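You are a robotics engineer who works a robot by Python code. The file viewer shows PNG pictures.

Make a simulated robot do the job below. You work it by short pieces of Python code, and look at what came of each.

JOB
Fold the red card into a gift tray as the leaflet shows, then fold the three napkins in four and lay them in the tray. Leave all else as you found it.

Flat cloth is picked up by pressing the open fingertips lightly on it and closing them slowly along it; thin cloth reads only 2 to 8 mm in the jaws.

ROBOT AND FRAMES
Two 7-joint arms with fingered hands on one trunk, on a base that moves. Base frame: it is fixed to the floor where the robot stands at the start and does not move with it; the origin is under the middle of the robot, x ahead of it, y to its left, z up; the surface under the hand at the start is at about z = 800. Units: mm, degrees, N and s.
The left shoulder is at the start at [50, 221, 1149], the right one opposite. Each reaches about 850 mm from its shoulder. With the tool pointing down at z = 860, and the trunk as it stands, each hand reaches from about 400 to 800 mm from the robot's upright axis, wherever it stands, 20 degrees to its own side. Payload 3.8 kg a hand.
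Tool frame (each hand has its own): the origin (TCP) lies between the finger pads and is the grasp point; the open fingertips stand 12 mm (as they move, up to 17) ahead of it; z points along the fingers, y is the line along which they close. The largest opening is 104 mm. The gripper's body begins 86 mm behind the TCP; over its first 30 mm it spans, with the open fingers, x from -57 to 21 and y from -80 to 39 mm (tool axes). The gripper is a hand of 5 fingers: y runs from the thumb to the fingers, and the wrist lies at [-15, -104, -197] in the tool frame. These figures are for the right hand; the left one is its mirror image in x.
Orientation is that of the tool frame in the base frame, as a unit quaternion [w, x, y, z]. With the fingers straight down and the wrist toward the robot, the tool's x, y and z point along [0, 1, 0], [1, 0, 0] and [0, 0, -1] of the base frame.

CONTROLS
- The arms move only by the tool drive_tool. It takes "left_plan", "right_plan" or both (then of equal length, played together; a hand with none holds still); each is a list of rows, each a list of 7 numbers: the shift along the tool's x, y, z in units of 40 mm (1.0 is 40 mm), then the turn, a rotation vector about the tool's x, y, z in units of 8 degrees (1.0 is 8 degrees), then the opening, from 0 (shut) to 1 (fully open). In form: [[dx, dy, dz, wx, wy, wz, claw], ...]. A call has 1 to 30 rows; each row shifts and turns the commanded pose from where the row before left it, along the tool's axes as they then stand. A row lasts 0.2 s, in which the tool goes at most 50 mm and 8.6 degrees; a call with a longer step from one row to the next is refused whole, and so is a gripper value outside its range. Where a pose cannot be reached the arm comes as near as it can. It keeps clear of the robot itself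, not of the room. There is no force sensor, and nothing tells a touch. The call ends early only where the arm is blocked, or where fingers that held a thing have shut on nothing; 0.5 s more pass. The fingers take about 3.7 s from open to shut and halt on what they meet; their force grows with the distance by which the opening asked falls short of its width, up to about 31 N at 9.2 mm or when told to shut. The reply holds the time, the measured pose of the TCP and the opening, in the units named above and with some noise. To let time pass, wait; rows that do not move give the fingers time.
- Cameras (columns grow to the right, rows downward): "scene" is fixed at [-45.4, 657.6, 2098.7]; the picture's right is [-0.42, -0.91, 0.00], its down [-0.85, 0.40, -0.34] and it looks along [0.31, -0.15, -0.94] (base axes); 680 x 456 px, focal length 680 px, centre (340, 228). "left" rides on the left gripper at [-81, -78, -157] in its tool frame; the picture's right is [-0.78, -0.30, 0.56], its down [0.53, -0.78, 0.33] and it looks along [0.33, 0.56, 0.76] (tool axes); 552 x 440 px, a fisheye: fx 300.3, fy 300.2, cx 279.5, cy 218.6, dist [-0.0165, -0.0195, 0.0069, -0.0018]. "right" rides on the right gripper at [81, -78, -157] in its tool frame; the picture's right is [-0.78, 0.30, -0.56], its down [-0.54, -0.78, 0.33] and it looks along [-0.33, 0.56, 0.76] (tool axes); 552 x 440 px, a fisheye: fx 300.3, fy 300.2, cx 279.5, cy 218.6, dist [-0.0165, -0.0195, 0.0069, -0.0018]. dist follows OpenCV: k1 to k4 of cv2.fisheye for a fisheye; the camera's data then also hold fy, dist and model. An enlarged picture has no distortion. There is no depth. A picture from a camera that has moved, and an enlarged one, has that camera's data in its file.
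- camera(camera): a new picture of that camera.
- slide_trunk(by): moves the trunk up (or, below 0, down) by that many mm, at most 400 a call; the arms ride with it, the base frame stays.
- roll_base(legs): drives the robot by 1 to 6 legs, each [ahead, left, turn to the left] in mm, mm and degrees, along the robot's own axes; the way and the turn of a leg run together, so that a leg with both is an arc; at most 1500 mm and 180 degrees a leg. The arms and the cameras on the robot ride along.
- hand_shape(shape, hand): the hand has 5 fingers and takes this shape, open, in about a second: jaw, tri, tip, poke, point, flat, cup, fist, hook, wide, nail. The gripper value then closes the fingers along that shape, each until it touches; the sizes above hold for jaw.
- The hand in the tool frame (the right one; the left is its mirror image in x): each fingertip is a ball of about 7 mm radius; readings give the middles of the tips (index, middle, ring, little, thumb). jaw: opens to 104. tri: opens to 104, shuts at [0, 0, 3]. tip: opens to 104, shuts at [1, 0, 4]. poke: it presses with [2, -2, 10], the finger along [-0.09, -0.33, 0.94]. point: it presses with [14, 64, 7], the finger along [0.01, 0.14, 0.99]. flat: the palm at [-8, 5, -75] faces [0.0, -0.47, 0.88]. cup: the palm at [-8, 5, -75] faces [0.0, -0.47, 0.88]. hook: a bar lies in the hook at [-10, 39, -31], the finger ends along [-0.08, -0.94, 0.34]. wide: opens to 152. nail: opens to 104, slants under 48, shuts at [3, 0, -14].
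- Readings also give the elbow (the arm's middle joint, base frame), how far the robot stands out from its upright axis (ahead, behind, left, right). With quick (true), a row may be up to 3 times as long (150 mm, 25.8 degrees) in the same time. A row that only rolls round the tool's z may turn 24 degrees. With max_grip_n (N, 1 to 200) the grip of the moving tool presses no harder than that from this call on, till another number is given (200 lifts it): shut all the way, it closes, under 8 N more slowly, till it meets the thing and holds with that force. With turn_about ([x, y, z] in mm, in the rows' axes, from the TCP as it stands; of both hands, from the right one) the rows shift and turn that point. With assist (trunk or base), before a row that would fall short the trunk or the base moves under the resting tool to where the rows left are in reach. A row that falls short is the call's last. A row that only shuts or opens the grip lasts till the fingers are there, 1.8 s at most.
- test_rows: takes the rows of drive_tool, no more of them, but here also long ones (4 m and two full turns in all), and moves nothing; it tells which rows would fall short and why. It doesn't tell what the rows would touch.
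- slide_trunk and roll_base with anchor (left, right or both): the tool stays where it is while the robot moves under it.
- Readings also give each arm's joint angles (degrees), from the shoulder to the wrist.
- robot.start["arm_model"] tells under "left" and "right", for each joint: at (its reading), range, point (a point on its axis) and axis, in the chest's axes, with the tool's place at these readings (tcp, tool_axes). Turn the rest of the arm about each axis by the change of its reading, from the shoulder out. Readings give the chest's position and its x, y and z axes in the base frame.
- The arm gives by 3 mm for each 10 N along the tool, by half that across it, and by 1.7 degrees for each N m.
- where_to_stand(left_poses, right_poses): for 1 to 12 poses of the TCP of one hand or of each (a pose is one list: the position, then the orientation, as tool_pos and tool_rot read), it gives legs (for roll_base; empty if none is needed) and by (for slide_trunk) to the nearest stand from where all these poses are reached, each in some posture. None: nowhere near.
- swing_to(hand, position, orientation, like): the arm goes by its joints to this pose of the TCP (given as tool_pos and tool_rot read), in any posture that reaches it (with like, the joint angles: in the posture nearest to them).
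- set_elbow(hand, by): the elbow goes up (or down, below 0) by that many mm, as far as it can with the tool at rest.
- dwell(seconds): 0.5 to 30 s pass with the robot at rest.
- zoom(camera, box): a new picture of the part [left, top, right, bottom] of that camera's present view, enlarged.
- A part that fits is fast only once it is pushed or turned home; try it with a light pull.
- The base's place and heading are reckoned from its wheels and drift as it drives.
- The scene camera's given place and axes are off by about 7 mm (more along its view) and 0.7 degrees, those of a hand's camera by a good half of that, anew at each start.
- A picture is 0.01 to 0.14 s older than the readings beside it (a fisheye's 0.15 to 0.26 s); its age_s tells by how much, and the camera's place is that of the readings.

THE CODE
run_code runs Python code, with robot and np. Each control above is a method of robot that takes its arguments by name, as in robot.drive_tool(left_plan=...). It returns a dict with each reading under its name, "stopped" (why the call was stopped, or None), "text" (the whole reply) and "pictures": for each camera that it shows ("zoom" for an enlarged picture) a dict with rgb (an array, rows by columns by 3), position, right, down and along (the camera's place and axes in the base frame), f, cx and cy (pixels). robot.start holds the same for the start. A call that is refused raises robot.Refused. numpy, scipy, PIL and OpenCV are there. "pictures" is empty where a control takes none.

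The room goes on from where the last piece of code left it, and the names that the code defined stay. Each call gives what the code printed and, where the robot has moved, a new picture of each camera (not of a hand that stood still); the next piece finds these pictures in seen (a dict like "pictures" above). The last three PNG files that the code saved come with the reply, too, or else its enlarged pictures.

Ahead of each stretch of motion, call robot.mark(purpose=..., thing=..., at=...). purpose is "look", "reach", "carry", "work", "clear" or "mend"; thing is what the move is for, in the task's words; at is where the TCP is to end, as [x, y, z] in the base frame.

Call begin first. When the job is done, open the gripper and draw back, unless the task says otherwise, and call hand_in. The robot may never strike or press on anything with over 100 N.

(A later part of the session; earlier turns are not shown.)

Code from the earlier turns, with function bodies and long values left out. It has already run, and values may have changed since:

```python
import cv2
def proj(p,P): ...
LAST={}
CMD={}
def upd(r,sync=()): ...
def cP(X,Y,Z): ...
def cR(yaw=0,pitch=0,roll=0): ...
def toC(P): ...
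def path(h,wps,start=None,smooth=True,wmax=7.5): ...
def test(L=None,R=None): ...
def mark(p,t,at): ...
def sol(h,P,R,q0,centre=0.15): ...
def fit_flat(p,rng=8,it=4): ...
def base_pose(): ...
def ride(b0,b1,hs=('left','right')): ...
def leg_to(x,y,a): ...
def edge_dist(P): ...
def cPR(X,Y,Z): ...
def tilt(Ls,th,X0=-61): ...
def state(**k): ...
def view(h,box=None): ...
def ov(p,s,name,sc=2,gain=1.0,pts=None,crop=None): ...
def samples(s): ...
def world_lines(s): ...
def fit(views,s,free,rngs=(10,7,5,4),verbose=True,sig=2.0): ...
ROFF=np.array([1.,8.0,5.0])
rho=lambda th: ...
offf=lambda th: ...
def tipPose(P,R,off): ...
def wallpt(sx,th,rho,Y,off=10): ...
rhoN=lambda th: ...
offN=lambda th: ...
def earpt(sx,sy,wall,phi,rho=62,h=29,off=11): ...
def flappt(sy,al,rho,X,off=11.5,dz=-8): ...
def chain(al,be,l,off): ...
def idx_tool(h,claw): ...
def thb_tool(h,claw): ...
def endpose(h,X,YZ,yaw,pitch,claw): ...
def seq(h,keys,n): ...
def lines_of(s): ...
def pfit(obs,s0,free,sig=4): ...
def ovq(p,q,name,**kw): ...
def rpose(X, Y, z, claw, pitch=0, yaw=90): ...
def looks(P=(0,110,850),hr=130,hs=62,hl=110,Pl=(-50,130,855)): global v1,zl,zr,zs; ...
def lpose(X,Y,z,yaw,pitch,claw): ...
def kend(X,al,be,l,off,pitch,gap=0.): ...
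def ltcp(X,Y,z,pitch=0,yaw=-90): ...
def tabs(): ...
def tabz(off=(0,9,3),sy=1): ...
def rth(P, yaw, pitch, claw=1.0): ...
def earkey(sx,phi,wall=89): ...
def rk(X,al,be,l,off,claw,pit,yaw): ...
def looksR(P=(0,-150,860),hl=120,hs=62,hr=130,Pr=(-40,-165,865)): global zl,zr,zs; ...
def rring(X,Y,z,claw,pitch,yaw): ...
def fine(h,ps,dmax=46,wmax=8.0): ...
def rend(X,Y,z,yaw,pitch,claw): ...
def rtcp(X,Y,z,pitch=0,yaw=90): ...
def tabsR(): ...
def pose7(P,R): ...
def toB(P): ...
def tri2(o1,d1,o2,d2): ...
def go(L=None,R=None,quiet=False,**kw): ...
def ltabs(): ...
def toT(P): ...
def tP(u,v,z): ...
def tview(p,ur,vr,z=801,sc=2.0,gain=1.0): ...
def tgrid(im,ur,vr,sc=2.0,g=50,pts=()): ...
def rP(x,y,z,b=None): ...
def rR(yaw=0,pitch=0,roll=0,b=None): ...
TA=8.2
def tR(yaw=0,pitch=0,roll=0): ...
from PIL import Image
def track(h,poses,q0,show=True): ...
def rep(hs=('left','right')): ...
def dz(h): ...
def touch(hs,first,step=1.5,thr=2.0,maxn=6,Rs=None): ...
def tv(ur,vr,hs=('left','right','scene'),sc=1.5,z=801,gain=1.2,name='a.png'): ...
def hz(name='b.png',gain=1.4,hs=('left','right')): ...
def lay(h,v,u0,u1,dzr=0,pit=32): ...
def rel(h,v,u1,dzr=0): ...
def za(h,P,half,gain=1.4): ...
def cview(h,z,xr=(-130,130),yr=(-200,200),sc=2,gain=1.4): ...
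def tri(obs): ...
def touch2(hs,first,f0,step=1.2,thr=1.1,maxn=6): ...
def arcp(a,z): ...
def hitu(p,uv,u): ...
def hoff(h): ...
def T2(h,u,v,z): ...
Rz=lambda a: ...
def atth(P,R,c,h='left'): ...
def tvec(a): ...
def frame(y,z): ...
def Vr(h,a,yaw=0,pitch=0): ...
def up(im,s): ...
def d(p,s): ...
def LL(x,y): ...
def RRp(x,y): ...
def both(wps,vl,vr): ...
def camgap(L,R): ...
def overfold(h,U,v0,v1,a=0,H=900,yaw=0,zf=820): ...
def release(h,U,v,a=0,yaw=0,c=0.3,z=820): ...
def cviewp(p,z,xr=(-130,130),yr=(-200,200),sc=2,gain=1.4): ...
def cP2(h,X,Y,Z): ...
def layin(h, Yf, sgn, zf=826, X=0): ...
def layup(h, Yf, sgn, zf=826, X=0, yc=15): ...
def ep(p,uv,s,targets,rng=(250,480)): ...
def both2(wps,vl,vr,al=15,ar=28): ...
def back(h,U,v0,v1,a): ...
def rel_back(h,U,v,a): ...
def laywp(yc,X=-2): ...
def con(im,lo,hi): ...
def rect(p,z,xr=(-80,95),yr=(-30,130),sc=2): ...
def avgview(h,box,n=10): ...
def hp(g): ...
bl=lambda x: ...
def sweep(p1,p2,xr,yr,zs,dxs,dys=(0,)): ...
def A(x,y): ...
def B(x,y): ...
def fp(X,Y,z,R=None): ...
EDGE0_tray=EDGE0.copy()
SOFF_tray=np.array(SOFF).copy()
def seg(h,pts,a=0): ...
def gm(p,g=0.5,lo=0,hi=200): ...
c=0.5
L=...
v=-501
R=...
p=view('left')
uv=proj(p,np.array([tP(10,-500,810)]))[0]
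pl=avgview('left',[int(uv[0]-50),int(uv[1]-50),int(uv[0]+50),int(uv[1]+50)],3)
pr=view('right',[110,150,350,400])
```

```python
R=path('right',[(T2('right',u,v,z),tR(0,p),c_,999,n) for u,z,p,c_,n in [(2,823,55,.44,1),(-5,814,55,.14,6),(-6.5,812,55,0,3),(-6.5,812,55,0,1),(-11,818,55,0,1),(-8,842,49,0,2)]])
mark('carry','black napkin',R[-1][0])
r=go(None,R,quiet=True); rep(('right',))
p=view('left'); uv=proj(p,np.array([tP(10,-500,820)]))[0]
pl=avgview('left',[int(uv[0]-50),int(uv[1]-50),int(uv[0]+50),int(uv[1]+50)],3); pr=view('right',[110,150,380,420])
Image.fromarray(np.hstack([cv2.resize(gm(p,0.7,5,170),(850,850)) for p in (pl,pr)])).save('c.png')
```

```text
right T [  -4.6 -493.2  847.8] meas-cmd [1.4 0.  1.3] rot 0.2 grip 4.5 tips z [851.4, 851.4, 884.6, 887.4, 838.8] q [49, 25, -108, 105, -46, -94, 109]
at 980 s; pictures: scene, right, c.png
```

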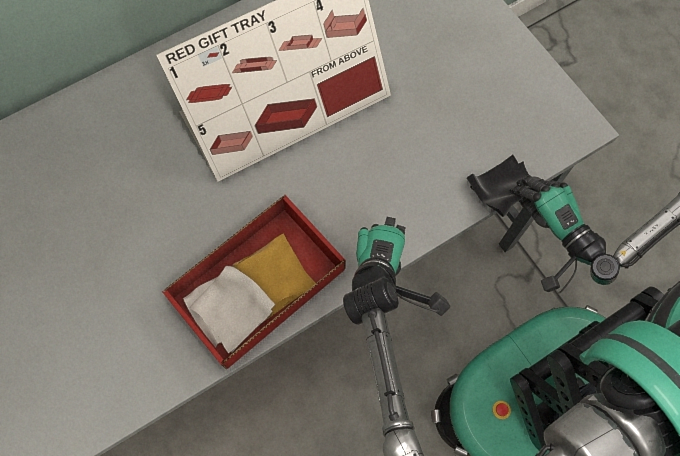

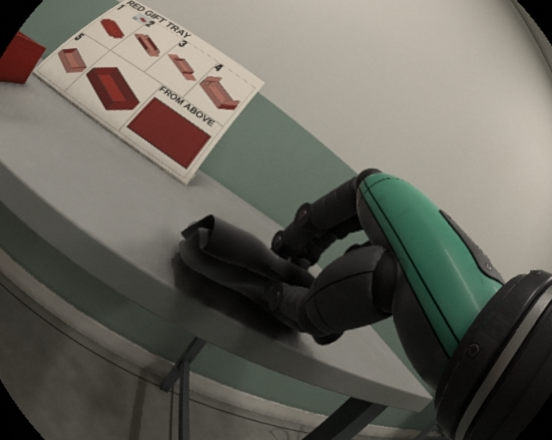

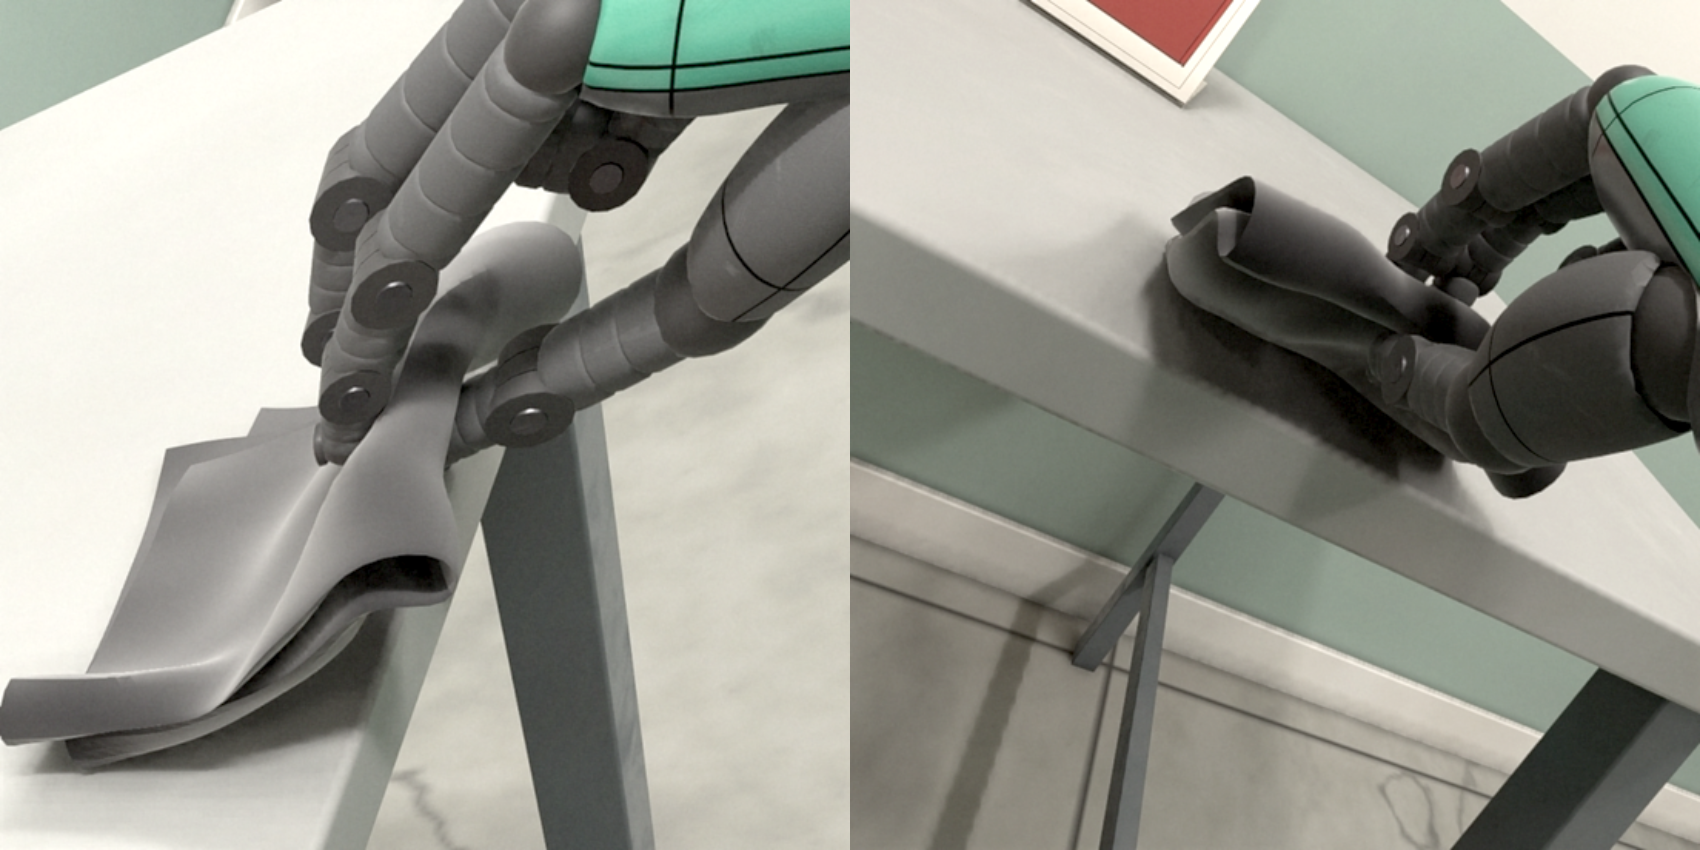

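```python
R=path('right',[(T2('right',14,v,895),tR(0,30),0,999,3),(T2('right',22,-530,958),tR(14,12),0,999,4),(T2('right',25,-620,992),tR(52,3),0,999,6),(T2('right',28,-672,996),tR(85,2),0,999,5)])
test(None,R)
q=np.array(LAST['right_joint angles'],float)
for P,Q,c_ in R[::2]+[R[-1]]:
    q,e,m,el=sol('right',P,Q,q); print(np.round(q).astype(int),np.round(e,1),np.round(m,1))
```

```text
test 18 rows: every row is in reach
right fingertips at the last pose, as now bent (base frame): [[344.0, -48.0, 998.0], [360.0, -47.0, 998.0], [378.0, -63.0, 1064.0], [390.0, -62.0, 1069.0], [353.0, -66.0, 999.0]]
[ 17  25 -70 111 -57 -71  85] 0.0 33.3
[ 12  18 -54 118 -39 -71  60] 0.0 25.8
[ 16  17 -45 124 -18 -76  43] 0.0 19.7
[ 27  24 -43 126   7 -84  38] 0.0 18.1
[ 39  40 -46 126  31 -75  34] 0.0 17.7
[ 48  52 -49 124  54 -65  20] 0.0 20.5
[ 54  57 -51 118  74 -62  -1] 0.0 26.3
[ 56  59 -51 111  89 -64 -23] 0.0 32.6
[ 58  57 -51 104  99 -71 -42] 0.0 39.9
[ 60  56 -52 100 103 -75 -50] 0.0 39.8
at 980 s; pictures: scene
```

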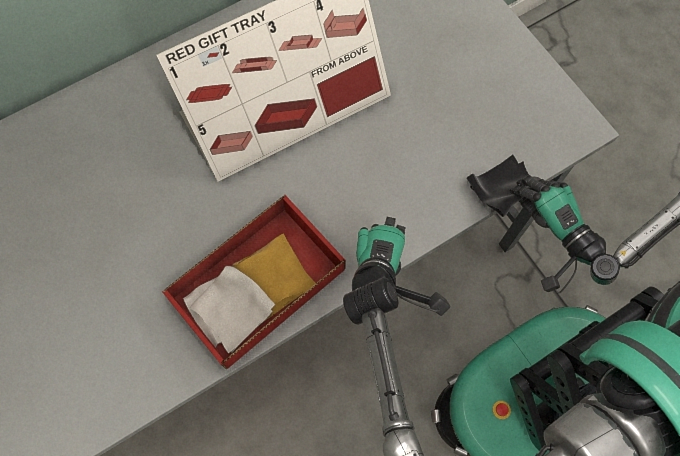

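```python
mark('carry','black napkin',R[-1][0])
r=go(None,R,quiet=True); rep(('right',))
p=view('left'); uv=proj(p,np.array([tP(28,-672,945)]))[0]; print(uv)
pl=avgview('left',[int(uv[0]-45),max(0,int(uv[1]-45)),int(uv[0]+45),max(0,int(uv[1]-45))+90],3); pr=view('right',[110,180,350,420])
Image.fromarray(np.hstack([cv2.resize(gm(p,0.7,5,170),(850,850)) for p in (pl,pr)])).save('c.png')
```

```text
right T [  31.  -664.  1001.3] meas-cmd [1.  0.1 0.8] rot 0.2 grip 1.4 tips z [997.7, 997.7, 1065.9, 1072.2, 998.0] q [76, 61, -72, 100, 112, -67, -53]
[393.00368707 -29.51621705]
at 985 s; pictures: scene, right, c.png
```

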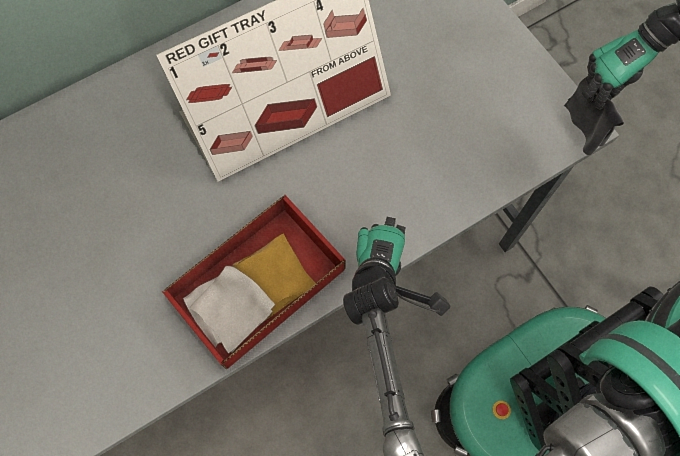

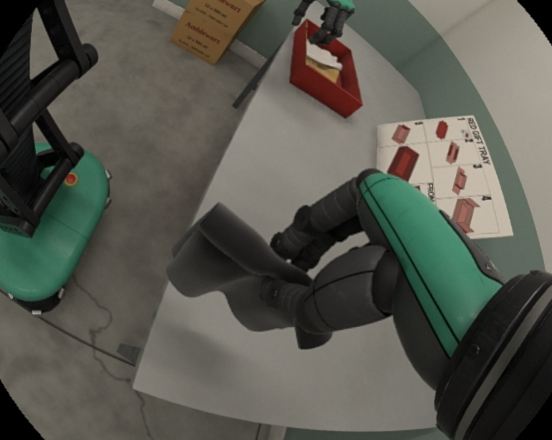

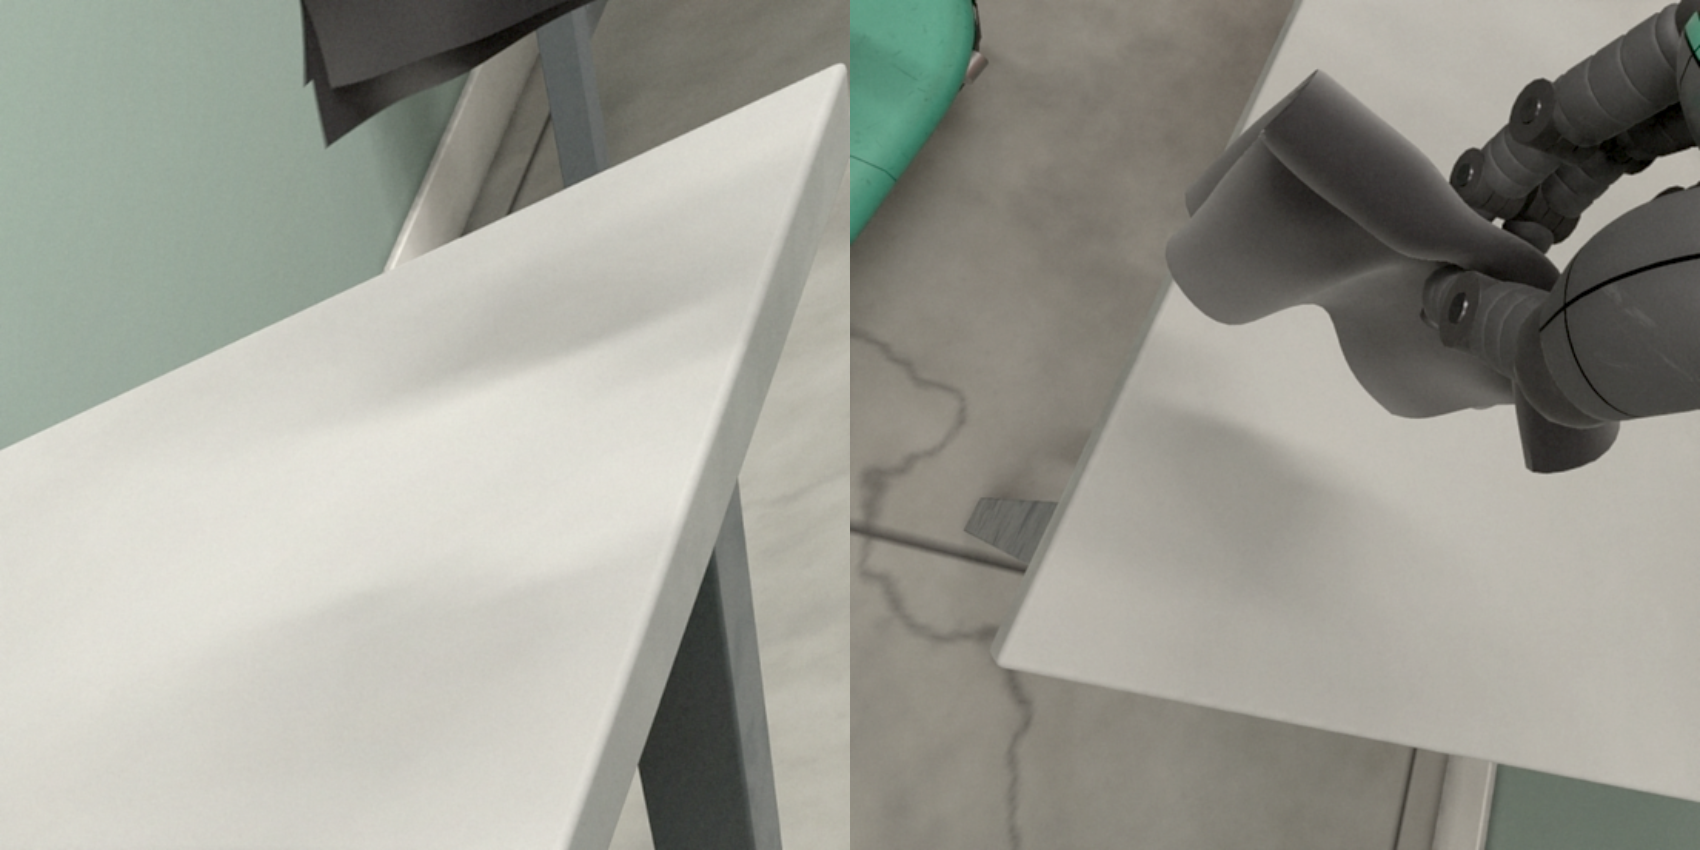

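```python
EDGE0=EDGE0_tray.copy(); SOFF=SOFF_tray.copy()
mark('carry','black napkin',tP(133,-169,996))
r=robot.roll_base(legs=[leg_to(*np.r_[tP(-335,10,0)[:2],TA])]); upd(r,('left','right')); print(r['stopped']); rep()
print(toC(CMD['right'][0]-ROFF), base_pose())
Image.fromarray(np.hstack([cview(h,z,xr=(-130,130),yr=(-200,200),sc=1.6,gain=g) for h,z,g in (('left',866,1.3),('right',866,1.3),('scene',866,1))])).save('e.png')
p=view('left'); uv=proj(p,np.array([CMD['right'][0]-[0,0,55]]))[0]; print(uv)
pa=view('scene',[310,140,420,240])
Image.fromarray(gm(pa,0.6,10,170)).resize((1360,912)).save('c.png')
```

```text
None
left T [ 99.7 318.5 952.2] meas-cmd [0. 0. 0.] rot 0.0 grip 50.8 tips z [952.8, 953.2, 1006.9, 1013.1, 945.0] q [44, 94, -58, 116, 112, -33, -39]
right T [ 129.5 -166.2 1001.3] meas-cmd [0. 0. 0.] rot 0.0 grip 1.4 tips z [997.7, 997.7, 1065.8, 1072.2, 998.0] q [76, 61, -72, 100, 112, -67, -53]
[ -18.2 -212.   996.3] [-88.8 563.3   7.5]
[390.39184405 -29.47286719]
at 989 s; pictures: scene, right, left, e.png, c.png
```

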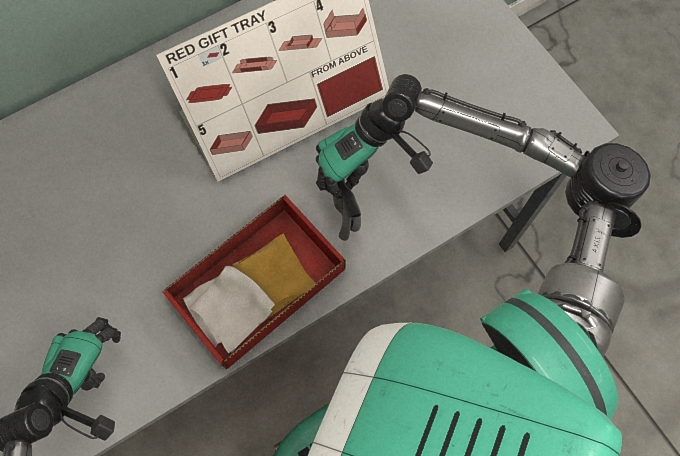

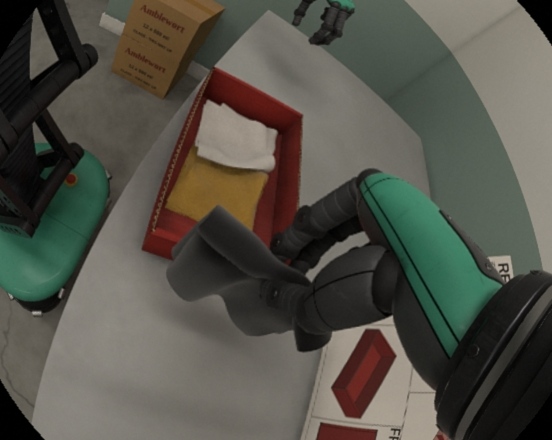

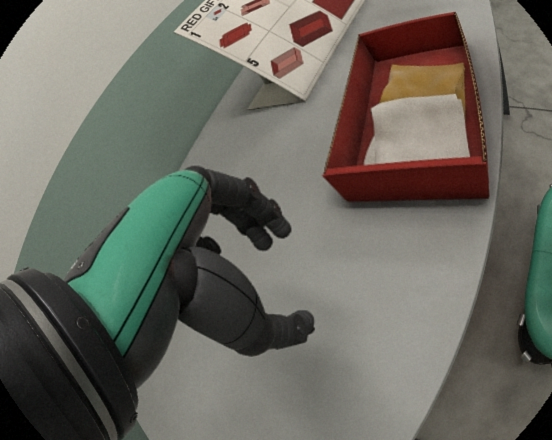

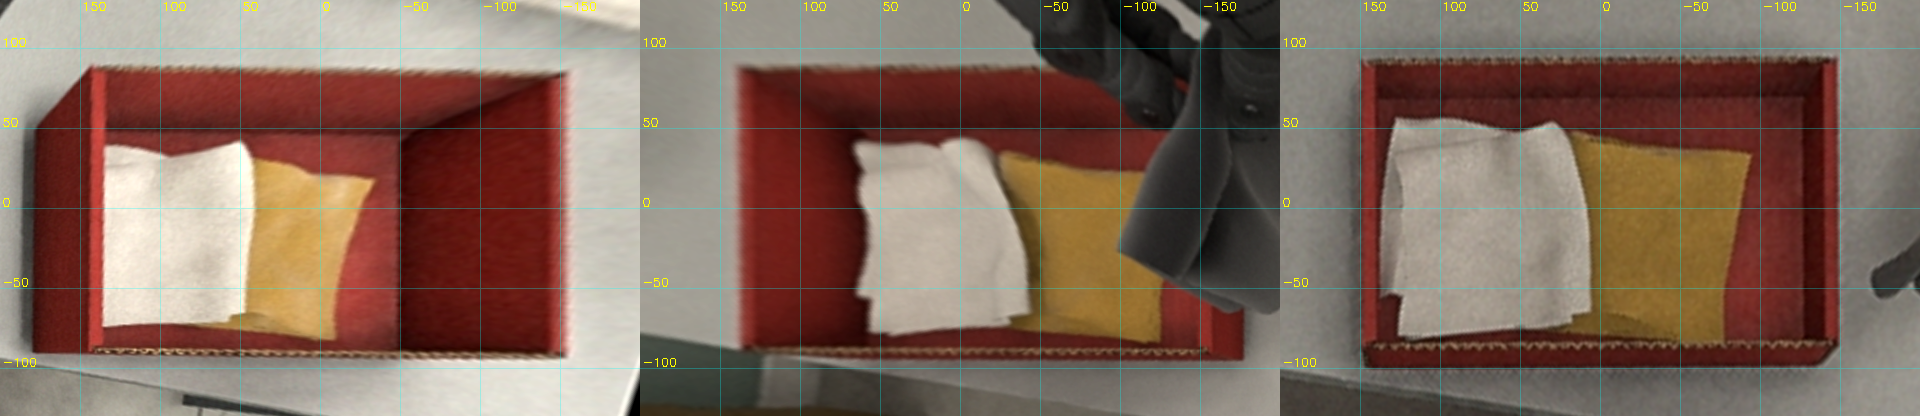

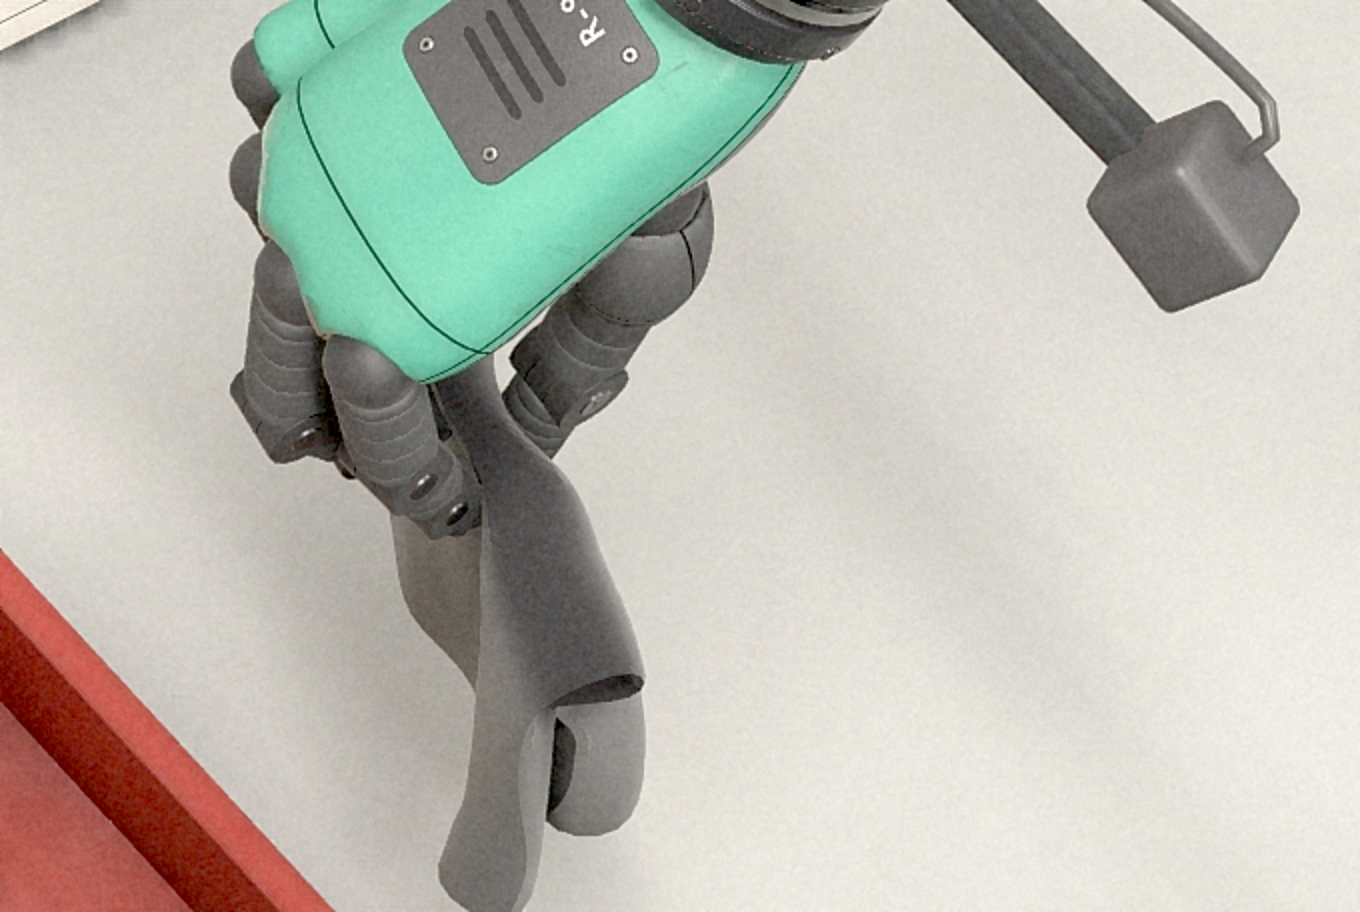

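```python
pts=[(-7,-198,974,86,0,2),(-3,-188,945,90,-3,2),(-2,-148,921,90,-10,3),(-2,-108,893,90,-21,3),(-2,-74,867,90,-31,3),(-2,-49,854,90,-37,3)]
R=path('right',[(cP2('right',X,Y,z),cR(y,p),0,999,n) for X,Y,z,y,p,n in pts]); r=test(None,R)
assert 'every row' in r['text']
mark('carry','black napkin',R[-1][0])
r=go(None,R,quiet=True); rep(('right',))
Image.fromarray(np.hstack([cview(h,812,xr=(-110,110),yr=(-180,60),sc=2.7,gain=g) for h,g in (('left',1.5),('right',1.7),('scene',1.4))])).save('e.png')
pr=avgview('right',[80,170,340,430],2); pa=avgview('scene',[235,190,355,310],2)
Image.fromarray(np.hstack([cv2.resize(gm(pr,0.6,5,140),(760,760)),cv2.resize(gm(pa,0.6,10,160),(1133,760))])).save('c.png')
```

```text
test 16 rows: every row is in reach
right fingertips at the last pose, as now bent (base frame): [[349.0, 615.0, 851.0], [367.0, 620.0, 852.0], [372.0, 656.0, 914.0], [383.0, 663.0, 918.0], [359.0, 605.0, 862.0]]
right T [ 1.212e+02 -4.000e-01  8.580e+02] meas-cmd [ 0.6  2.1 -0.5] rot 0.2 grip 1.0 tips z [850.8, 851.4, 912.6, 917.8, 861.3] q [80, 12, -96, 78, 78, -78, -32]
at 993 s; pictures: scene, right, e.png, c.png
```

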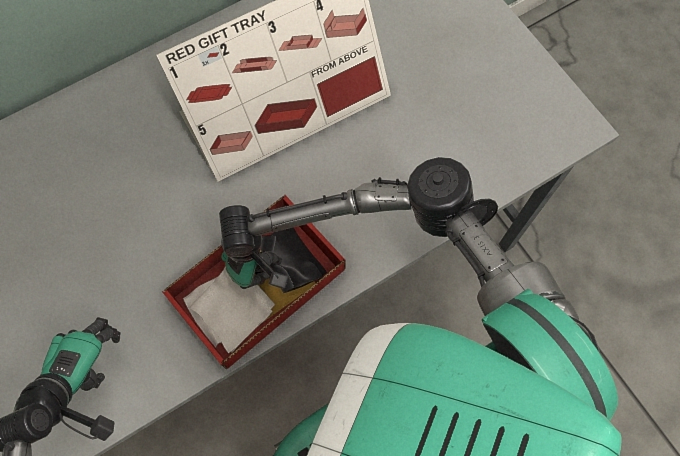

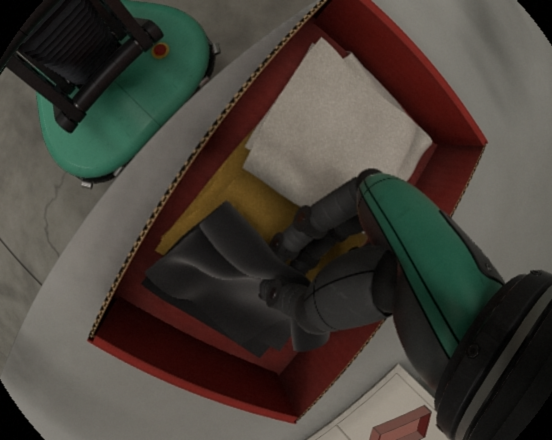

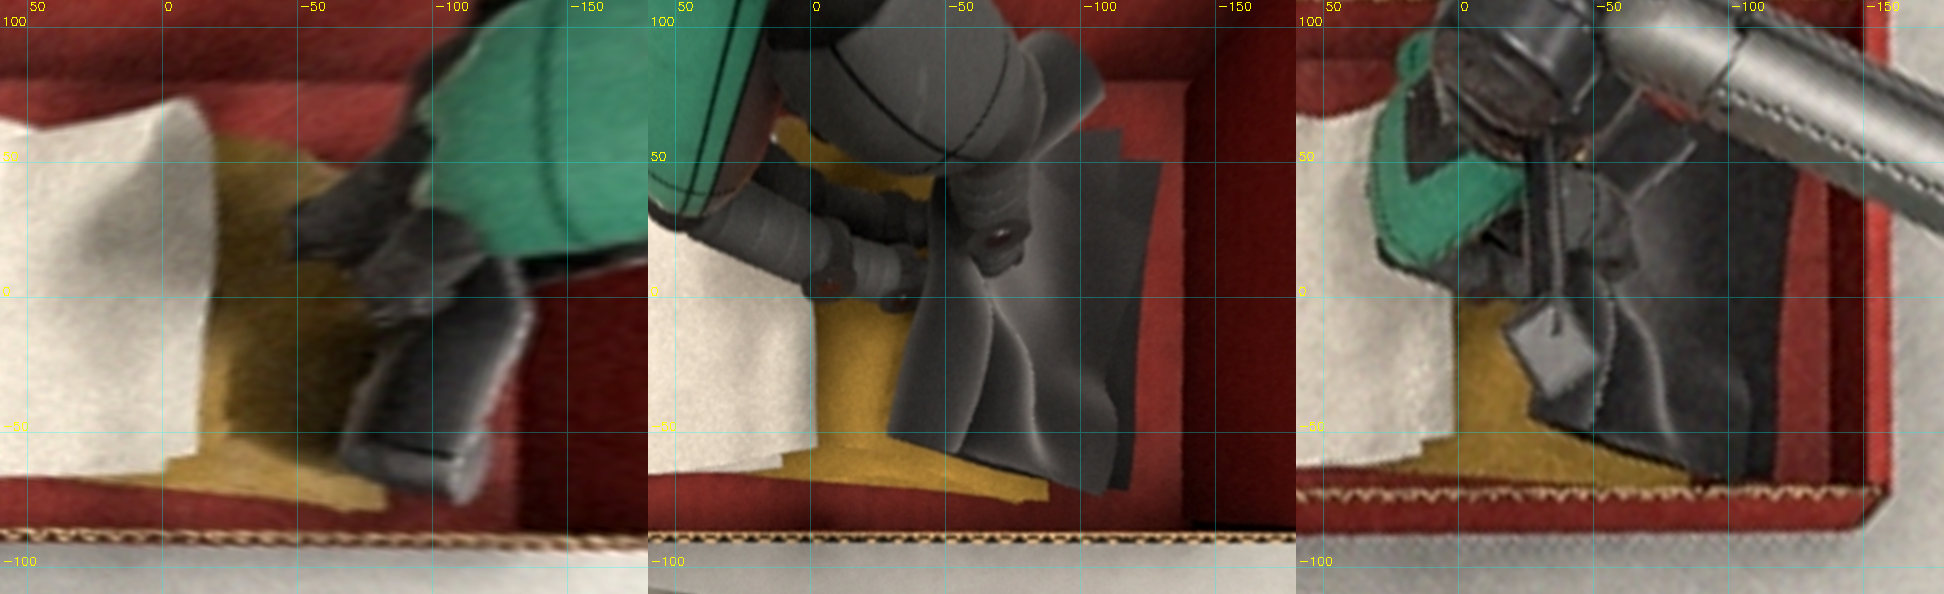

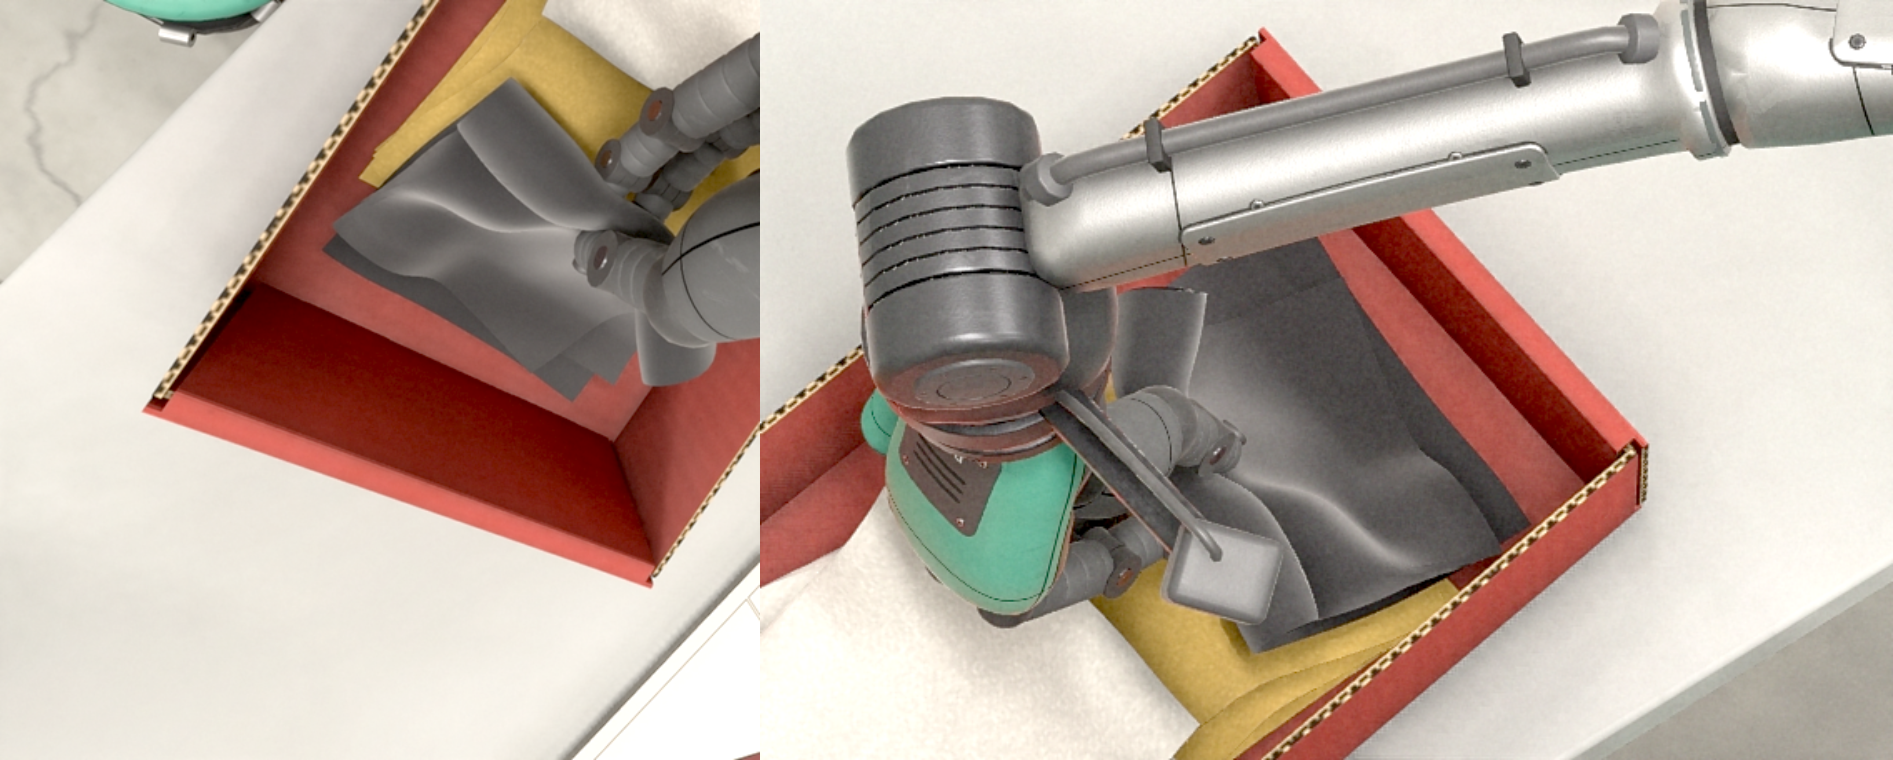

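```python
R=path('right',[(cP2('right',X,Y,z),cR(y,p),c_,999,n) for X,Y,z,y,p,c_,n in [(-2,-42,850,90,-46,0,3),(-2,-35,851,90,-47,.14,3),(-2,-14,859,90,-45,.26,3),(-2,-2,878,88,-39,.3,2),(-2,-10,935,80,-22,.4,3)]])
r=test(None,R); assert 'every row' in r['text']
mark('clear','black napkin',R[-1][0])
r=go(None,R,quiet=True); rep(('right',))
Image.fromarray(np.hstack([cview(h,812,xr=(-110,110),yr=(-180,60),sc=2.7,gain=g) for h,g in (('left',1.5),('right',1.7),('scene',1.4))])).save('e.png')
pr=avgview('right',[100,190,340,430],2); pa=avgview('scene',[235,190,355,310],2)
Image.fromarray(np.hstack([cv2.resize(gm(pr,0.6,5,140),(760,760)),cv2.resize(gm(pa,0.6,10,160),(1133,760))])).save('c.png')
```

```text
test 14 rows: every row is in reach
right fingertips at the last pose, as now bent (base frame): [[338.0, 656.0, 933.0], [356.0, 658.0, 934.0], [369.0, 675.0, 1002.0], [381.0, 679.0, 1007.0], [345.0, 642.0, 941.0]]
right T [114.6  37.4 939. ] meas-cmd [ 0.2  1.4 -0.5] rot 0.3 grip 40.6 tips z [924.6, 924.3, 992.8, 999.4, 946.5] q [82, 19, -85, 87, 84, -76, -22]
at 997 s; pictures: scene, right, e.png, c.png
```

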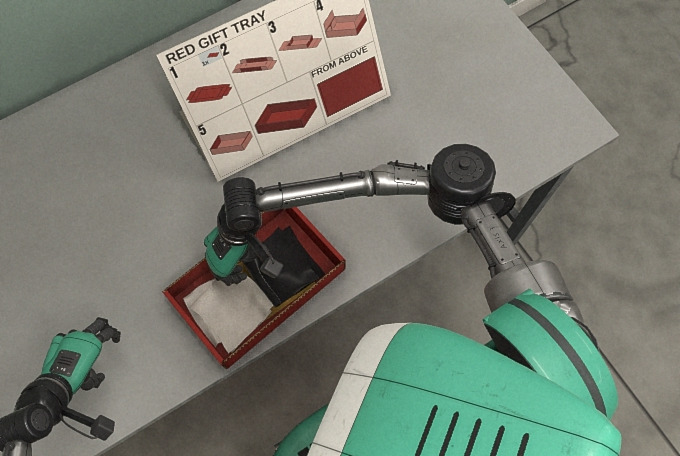

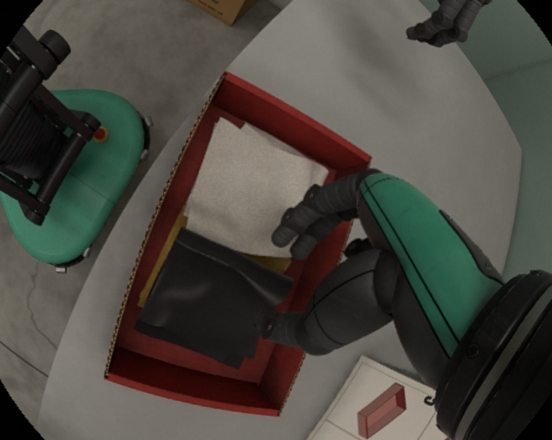

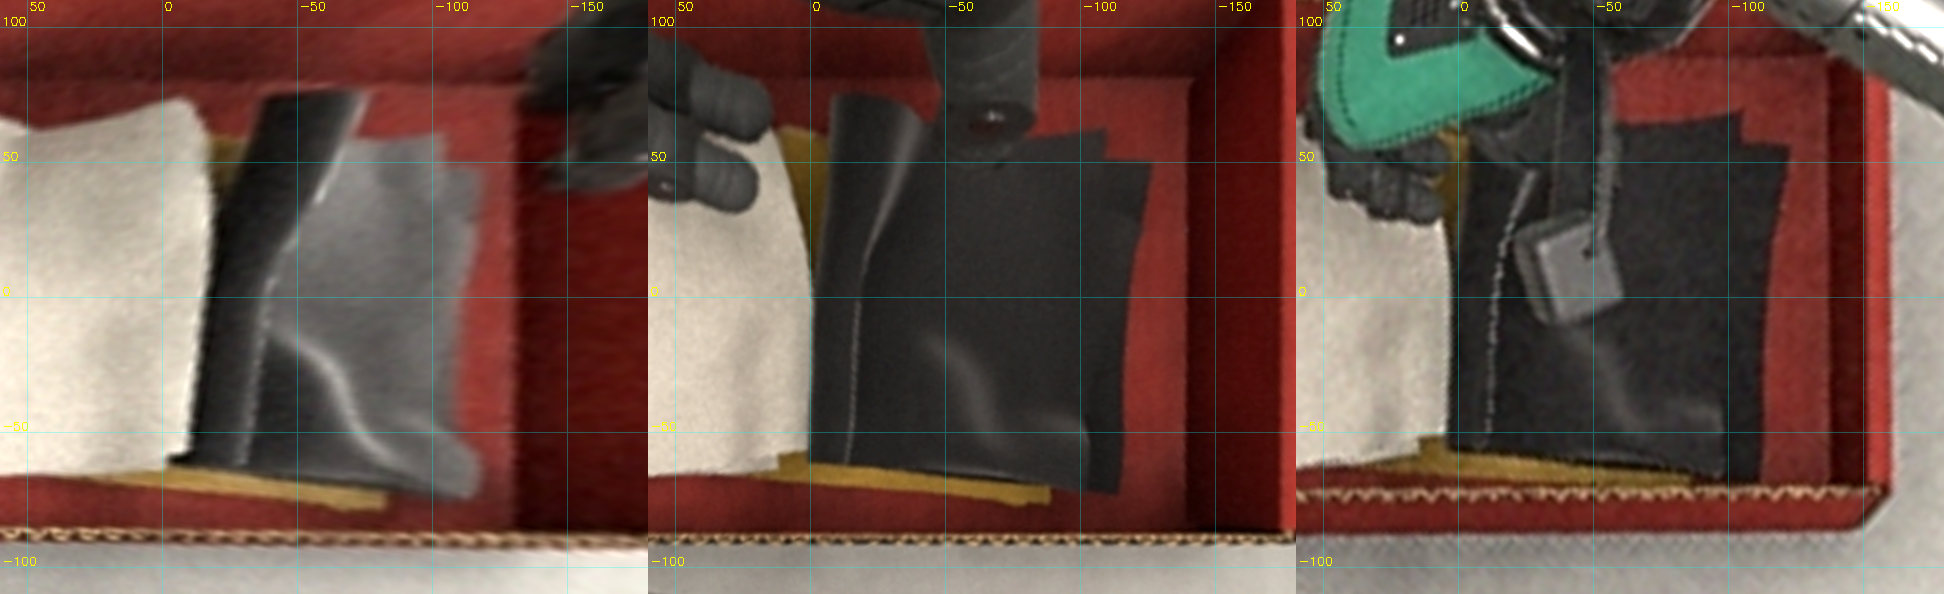

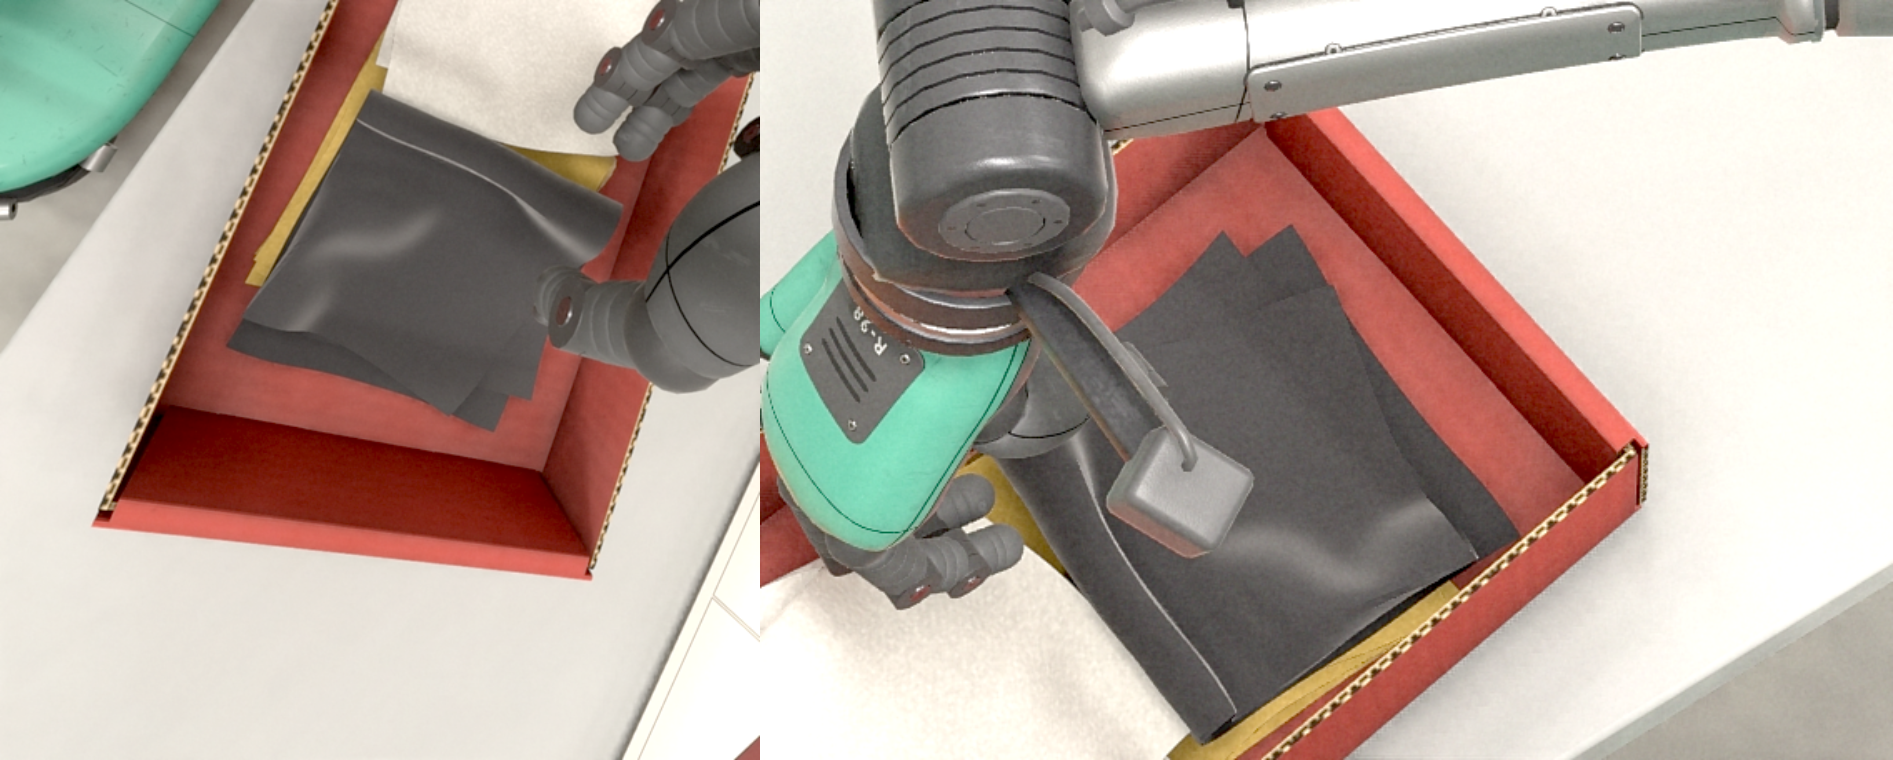

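```python
p=view('left'); uv=proj(p,np.array([cP(0,-40,825)]))[0]; print(uv,toC(p['position']))
pl=avgview('left',[int(uv[0]-55),int(uv[1]-55),int(uv[0]+55),int(uv[1]+55)],4)
p=view('right'); uv=proj(p,np.array([cP(0,-30,825)]))[0]; print(uv,toC(p['position']))
pr=avgview('right',[int(uv[0]-75),int(uv[1]-75),int(uv[0]+75),int(uv[1]+75)],4)
Image.fromarray(np.hstack([cv2.resize(gm(pl,0.65,5,170),(950,950),interpolation=cv2.INTER_CUBIC),cv2.resize(gm(pr,0.6,5,130),(950,950),interpolation=cv2.INTER_CUBIC)])).save('c.png')
```

```text
[414.47392572  80.41028426] [ -92.5  312.7 1097.5]
[229.3791614  279.47156569] [ -88.4   -5.6 1107.6]
at 997 s; pictures: c.png
```

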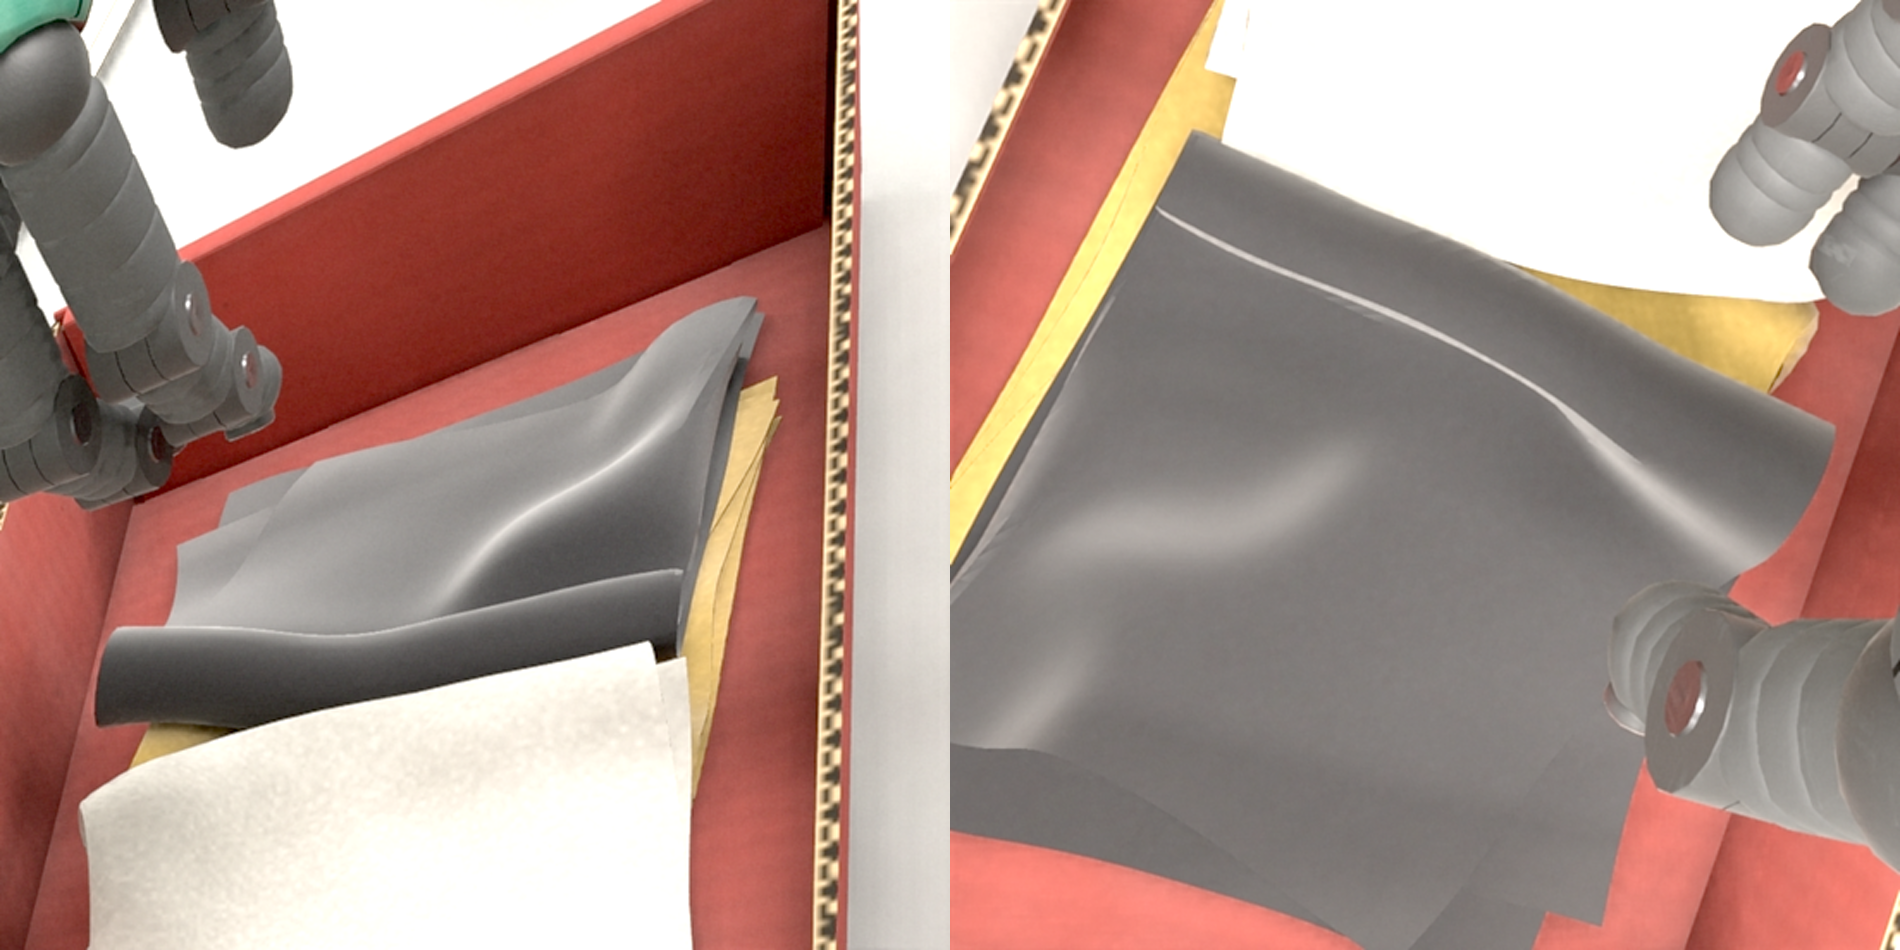

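```python
def A(x,y): return (x*552/950,y*552/950)
def B(x,y): return ((x-950)*552/950,y*552/950)
for nm,a_,b_ in [('loop near top',(680,571),(1160,205)),('loop near front',(683,600),(1192,131)),('loop far top',(115,629),(1815,500)),('loop far front',(97,680),(1833,428)),('white near',(649,643),(1222,140)),('corner B',(177,546),(1603,926))]:
    t=tri([(pl,A(*a_)),(pr,B(*b_))]); print(nm,np.round(toC(t[0]),0),t[1])
```

```text
loop near top [-63. -12. 826.] [0.5, 0.5]
loop near front [-64.   1. 829.] [0.9, 0.9]
loop far top [ 52. -21. 853.] [1.2, 1.2]
loop far front [ 55.  -8. 849.] [0.3, 0.3]
white near [-58.   1. 820.] [0.6, 0.6]
corner B [  65. -111.  807.] [1.2, 1.2]
at 997 s; pictures: none, as the robot has not moved
```

```python
R=path('right',[(T2('right',105,-40,975),tR(72,-8),0.62,999,4),(T2('right',70,-250,990),tR(40,5),1.0,999,7)])
L=path('left',[(T2('left',60,325,985),tR(-42,8),1.0,999,11)])
r=test(L,R); assert 'every row' in r['text']
mark('clear','napkins and tray',R[-1][0])
r=go(L,R,quiet=True); rep()
pa=avgview('scene',[150,180,360,380],3)
p=view('right'); uv=proj(p,np.array([cP(0,-20,825)]))[0]; print(uv)
pr=avgview('right',[max(0,int(uv[0]-110)),max(0,int(uv[1]-110)),max(0,int(uv[0]-110))+220,max(0,int(uv[1]-110))+220],3)
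p=view('left'); uv=proj(p,np.array([cP(0,20,825)]))[0]; print(uv)
pl=avgview('left',[min(332,int(uv[0]-110)),max(0,int(uv[1]-110)),min(332,int(uv[0]-110))+220,max(0,int(uv[1]-110))+220],3)
Image.fromarray(gm(pa,0.8,5,200)).resize((1500,1006),Image.BICUBIC).save('c.png')
Image.fromarray(np.hstack([cv2.resize(gm(q_,0.7,5,190),(900,900),interpolation=cv2.INTER_CUBIC) for q_ in (pl,pr)])).save('e.png')
```

```text
test 11 rows: every row is in reach
left fingertips at the last pose, as now bent (base frame): [[275.0, 904.0, 985.0], [285.0, 919.0, 985.0], [254.0, 959.0, 1039.0], [258.0, 969.0, 1045.0], [225.0, 949.0, 977.0]]
right fingertips at the last pose, as now bent (base frame): [[357.0, 398.0, 993.0], [370.0, 386.0, 993.0], [356.0, 346.0, 1049.0], [363.0, 337.0, 1056.0], [326.0, 350.0, 989.0]]
left T [ 59.7 325.6 984.9] meas-cmd [-0.4  0.6 -0.1] rot 0.3 grip 98.7 tips z [990.6, 989.3, 1039.4, 1045.5, 974.5] q [46, 106, -60, 126, 118, -30, -38]
right T [  72.2 -240.8  994.4] meas-cmd [ 0.   1.3 -0.1] rot 0.4 grip 96.6 tips z [996.6, 995.0, 1048.5, 1055.6, 988.0] q [67, 92, -72, 130, 88, -41, -4]
[151.90232096 115.04662405]
[405.59870634 122.94244011]
at 1001 s; pictures: scene, right, left, c.png, e.png
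```

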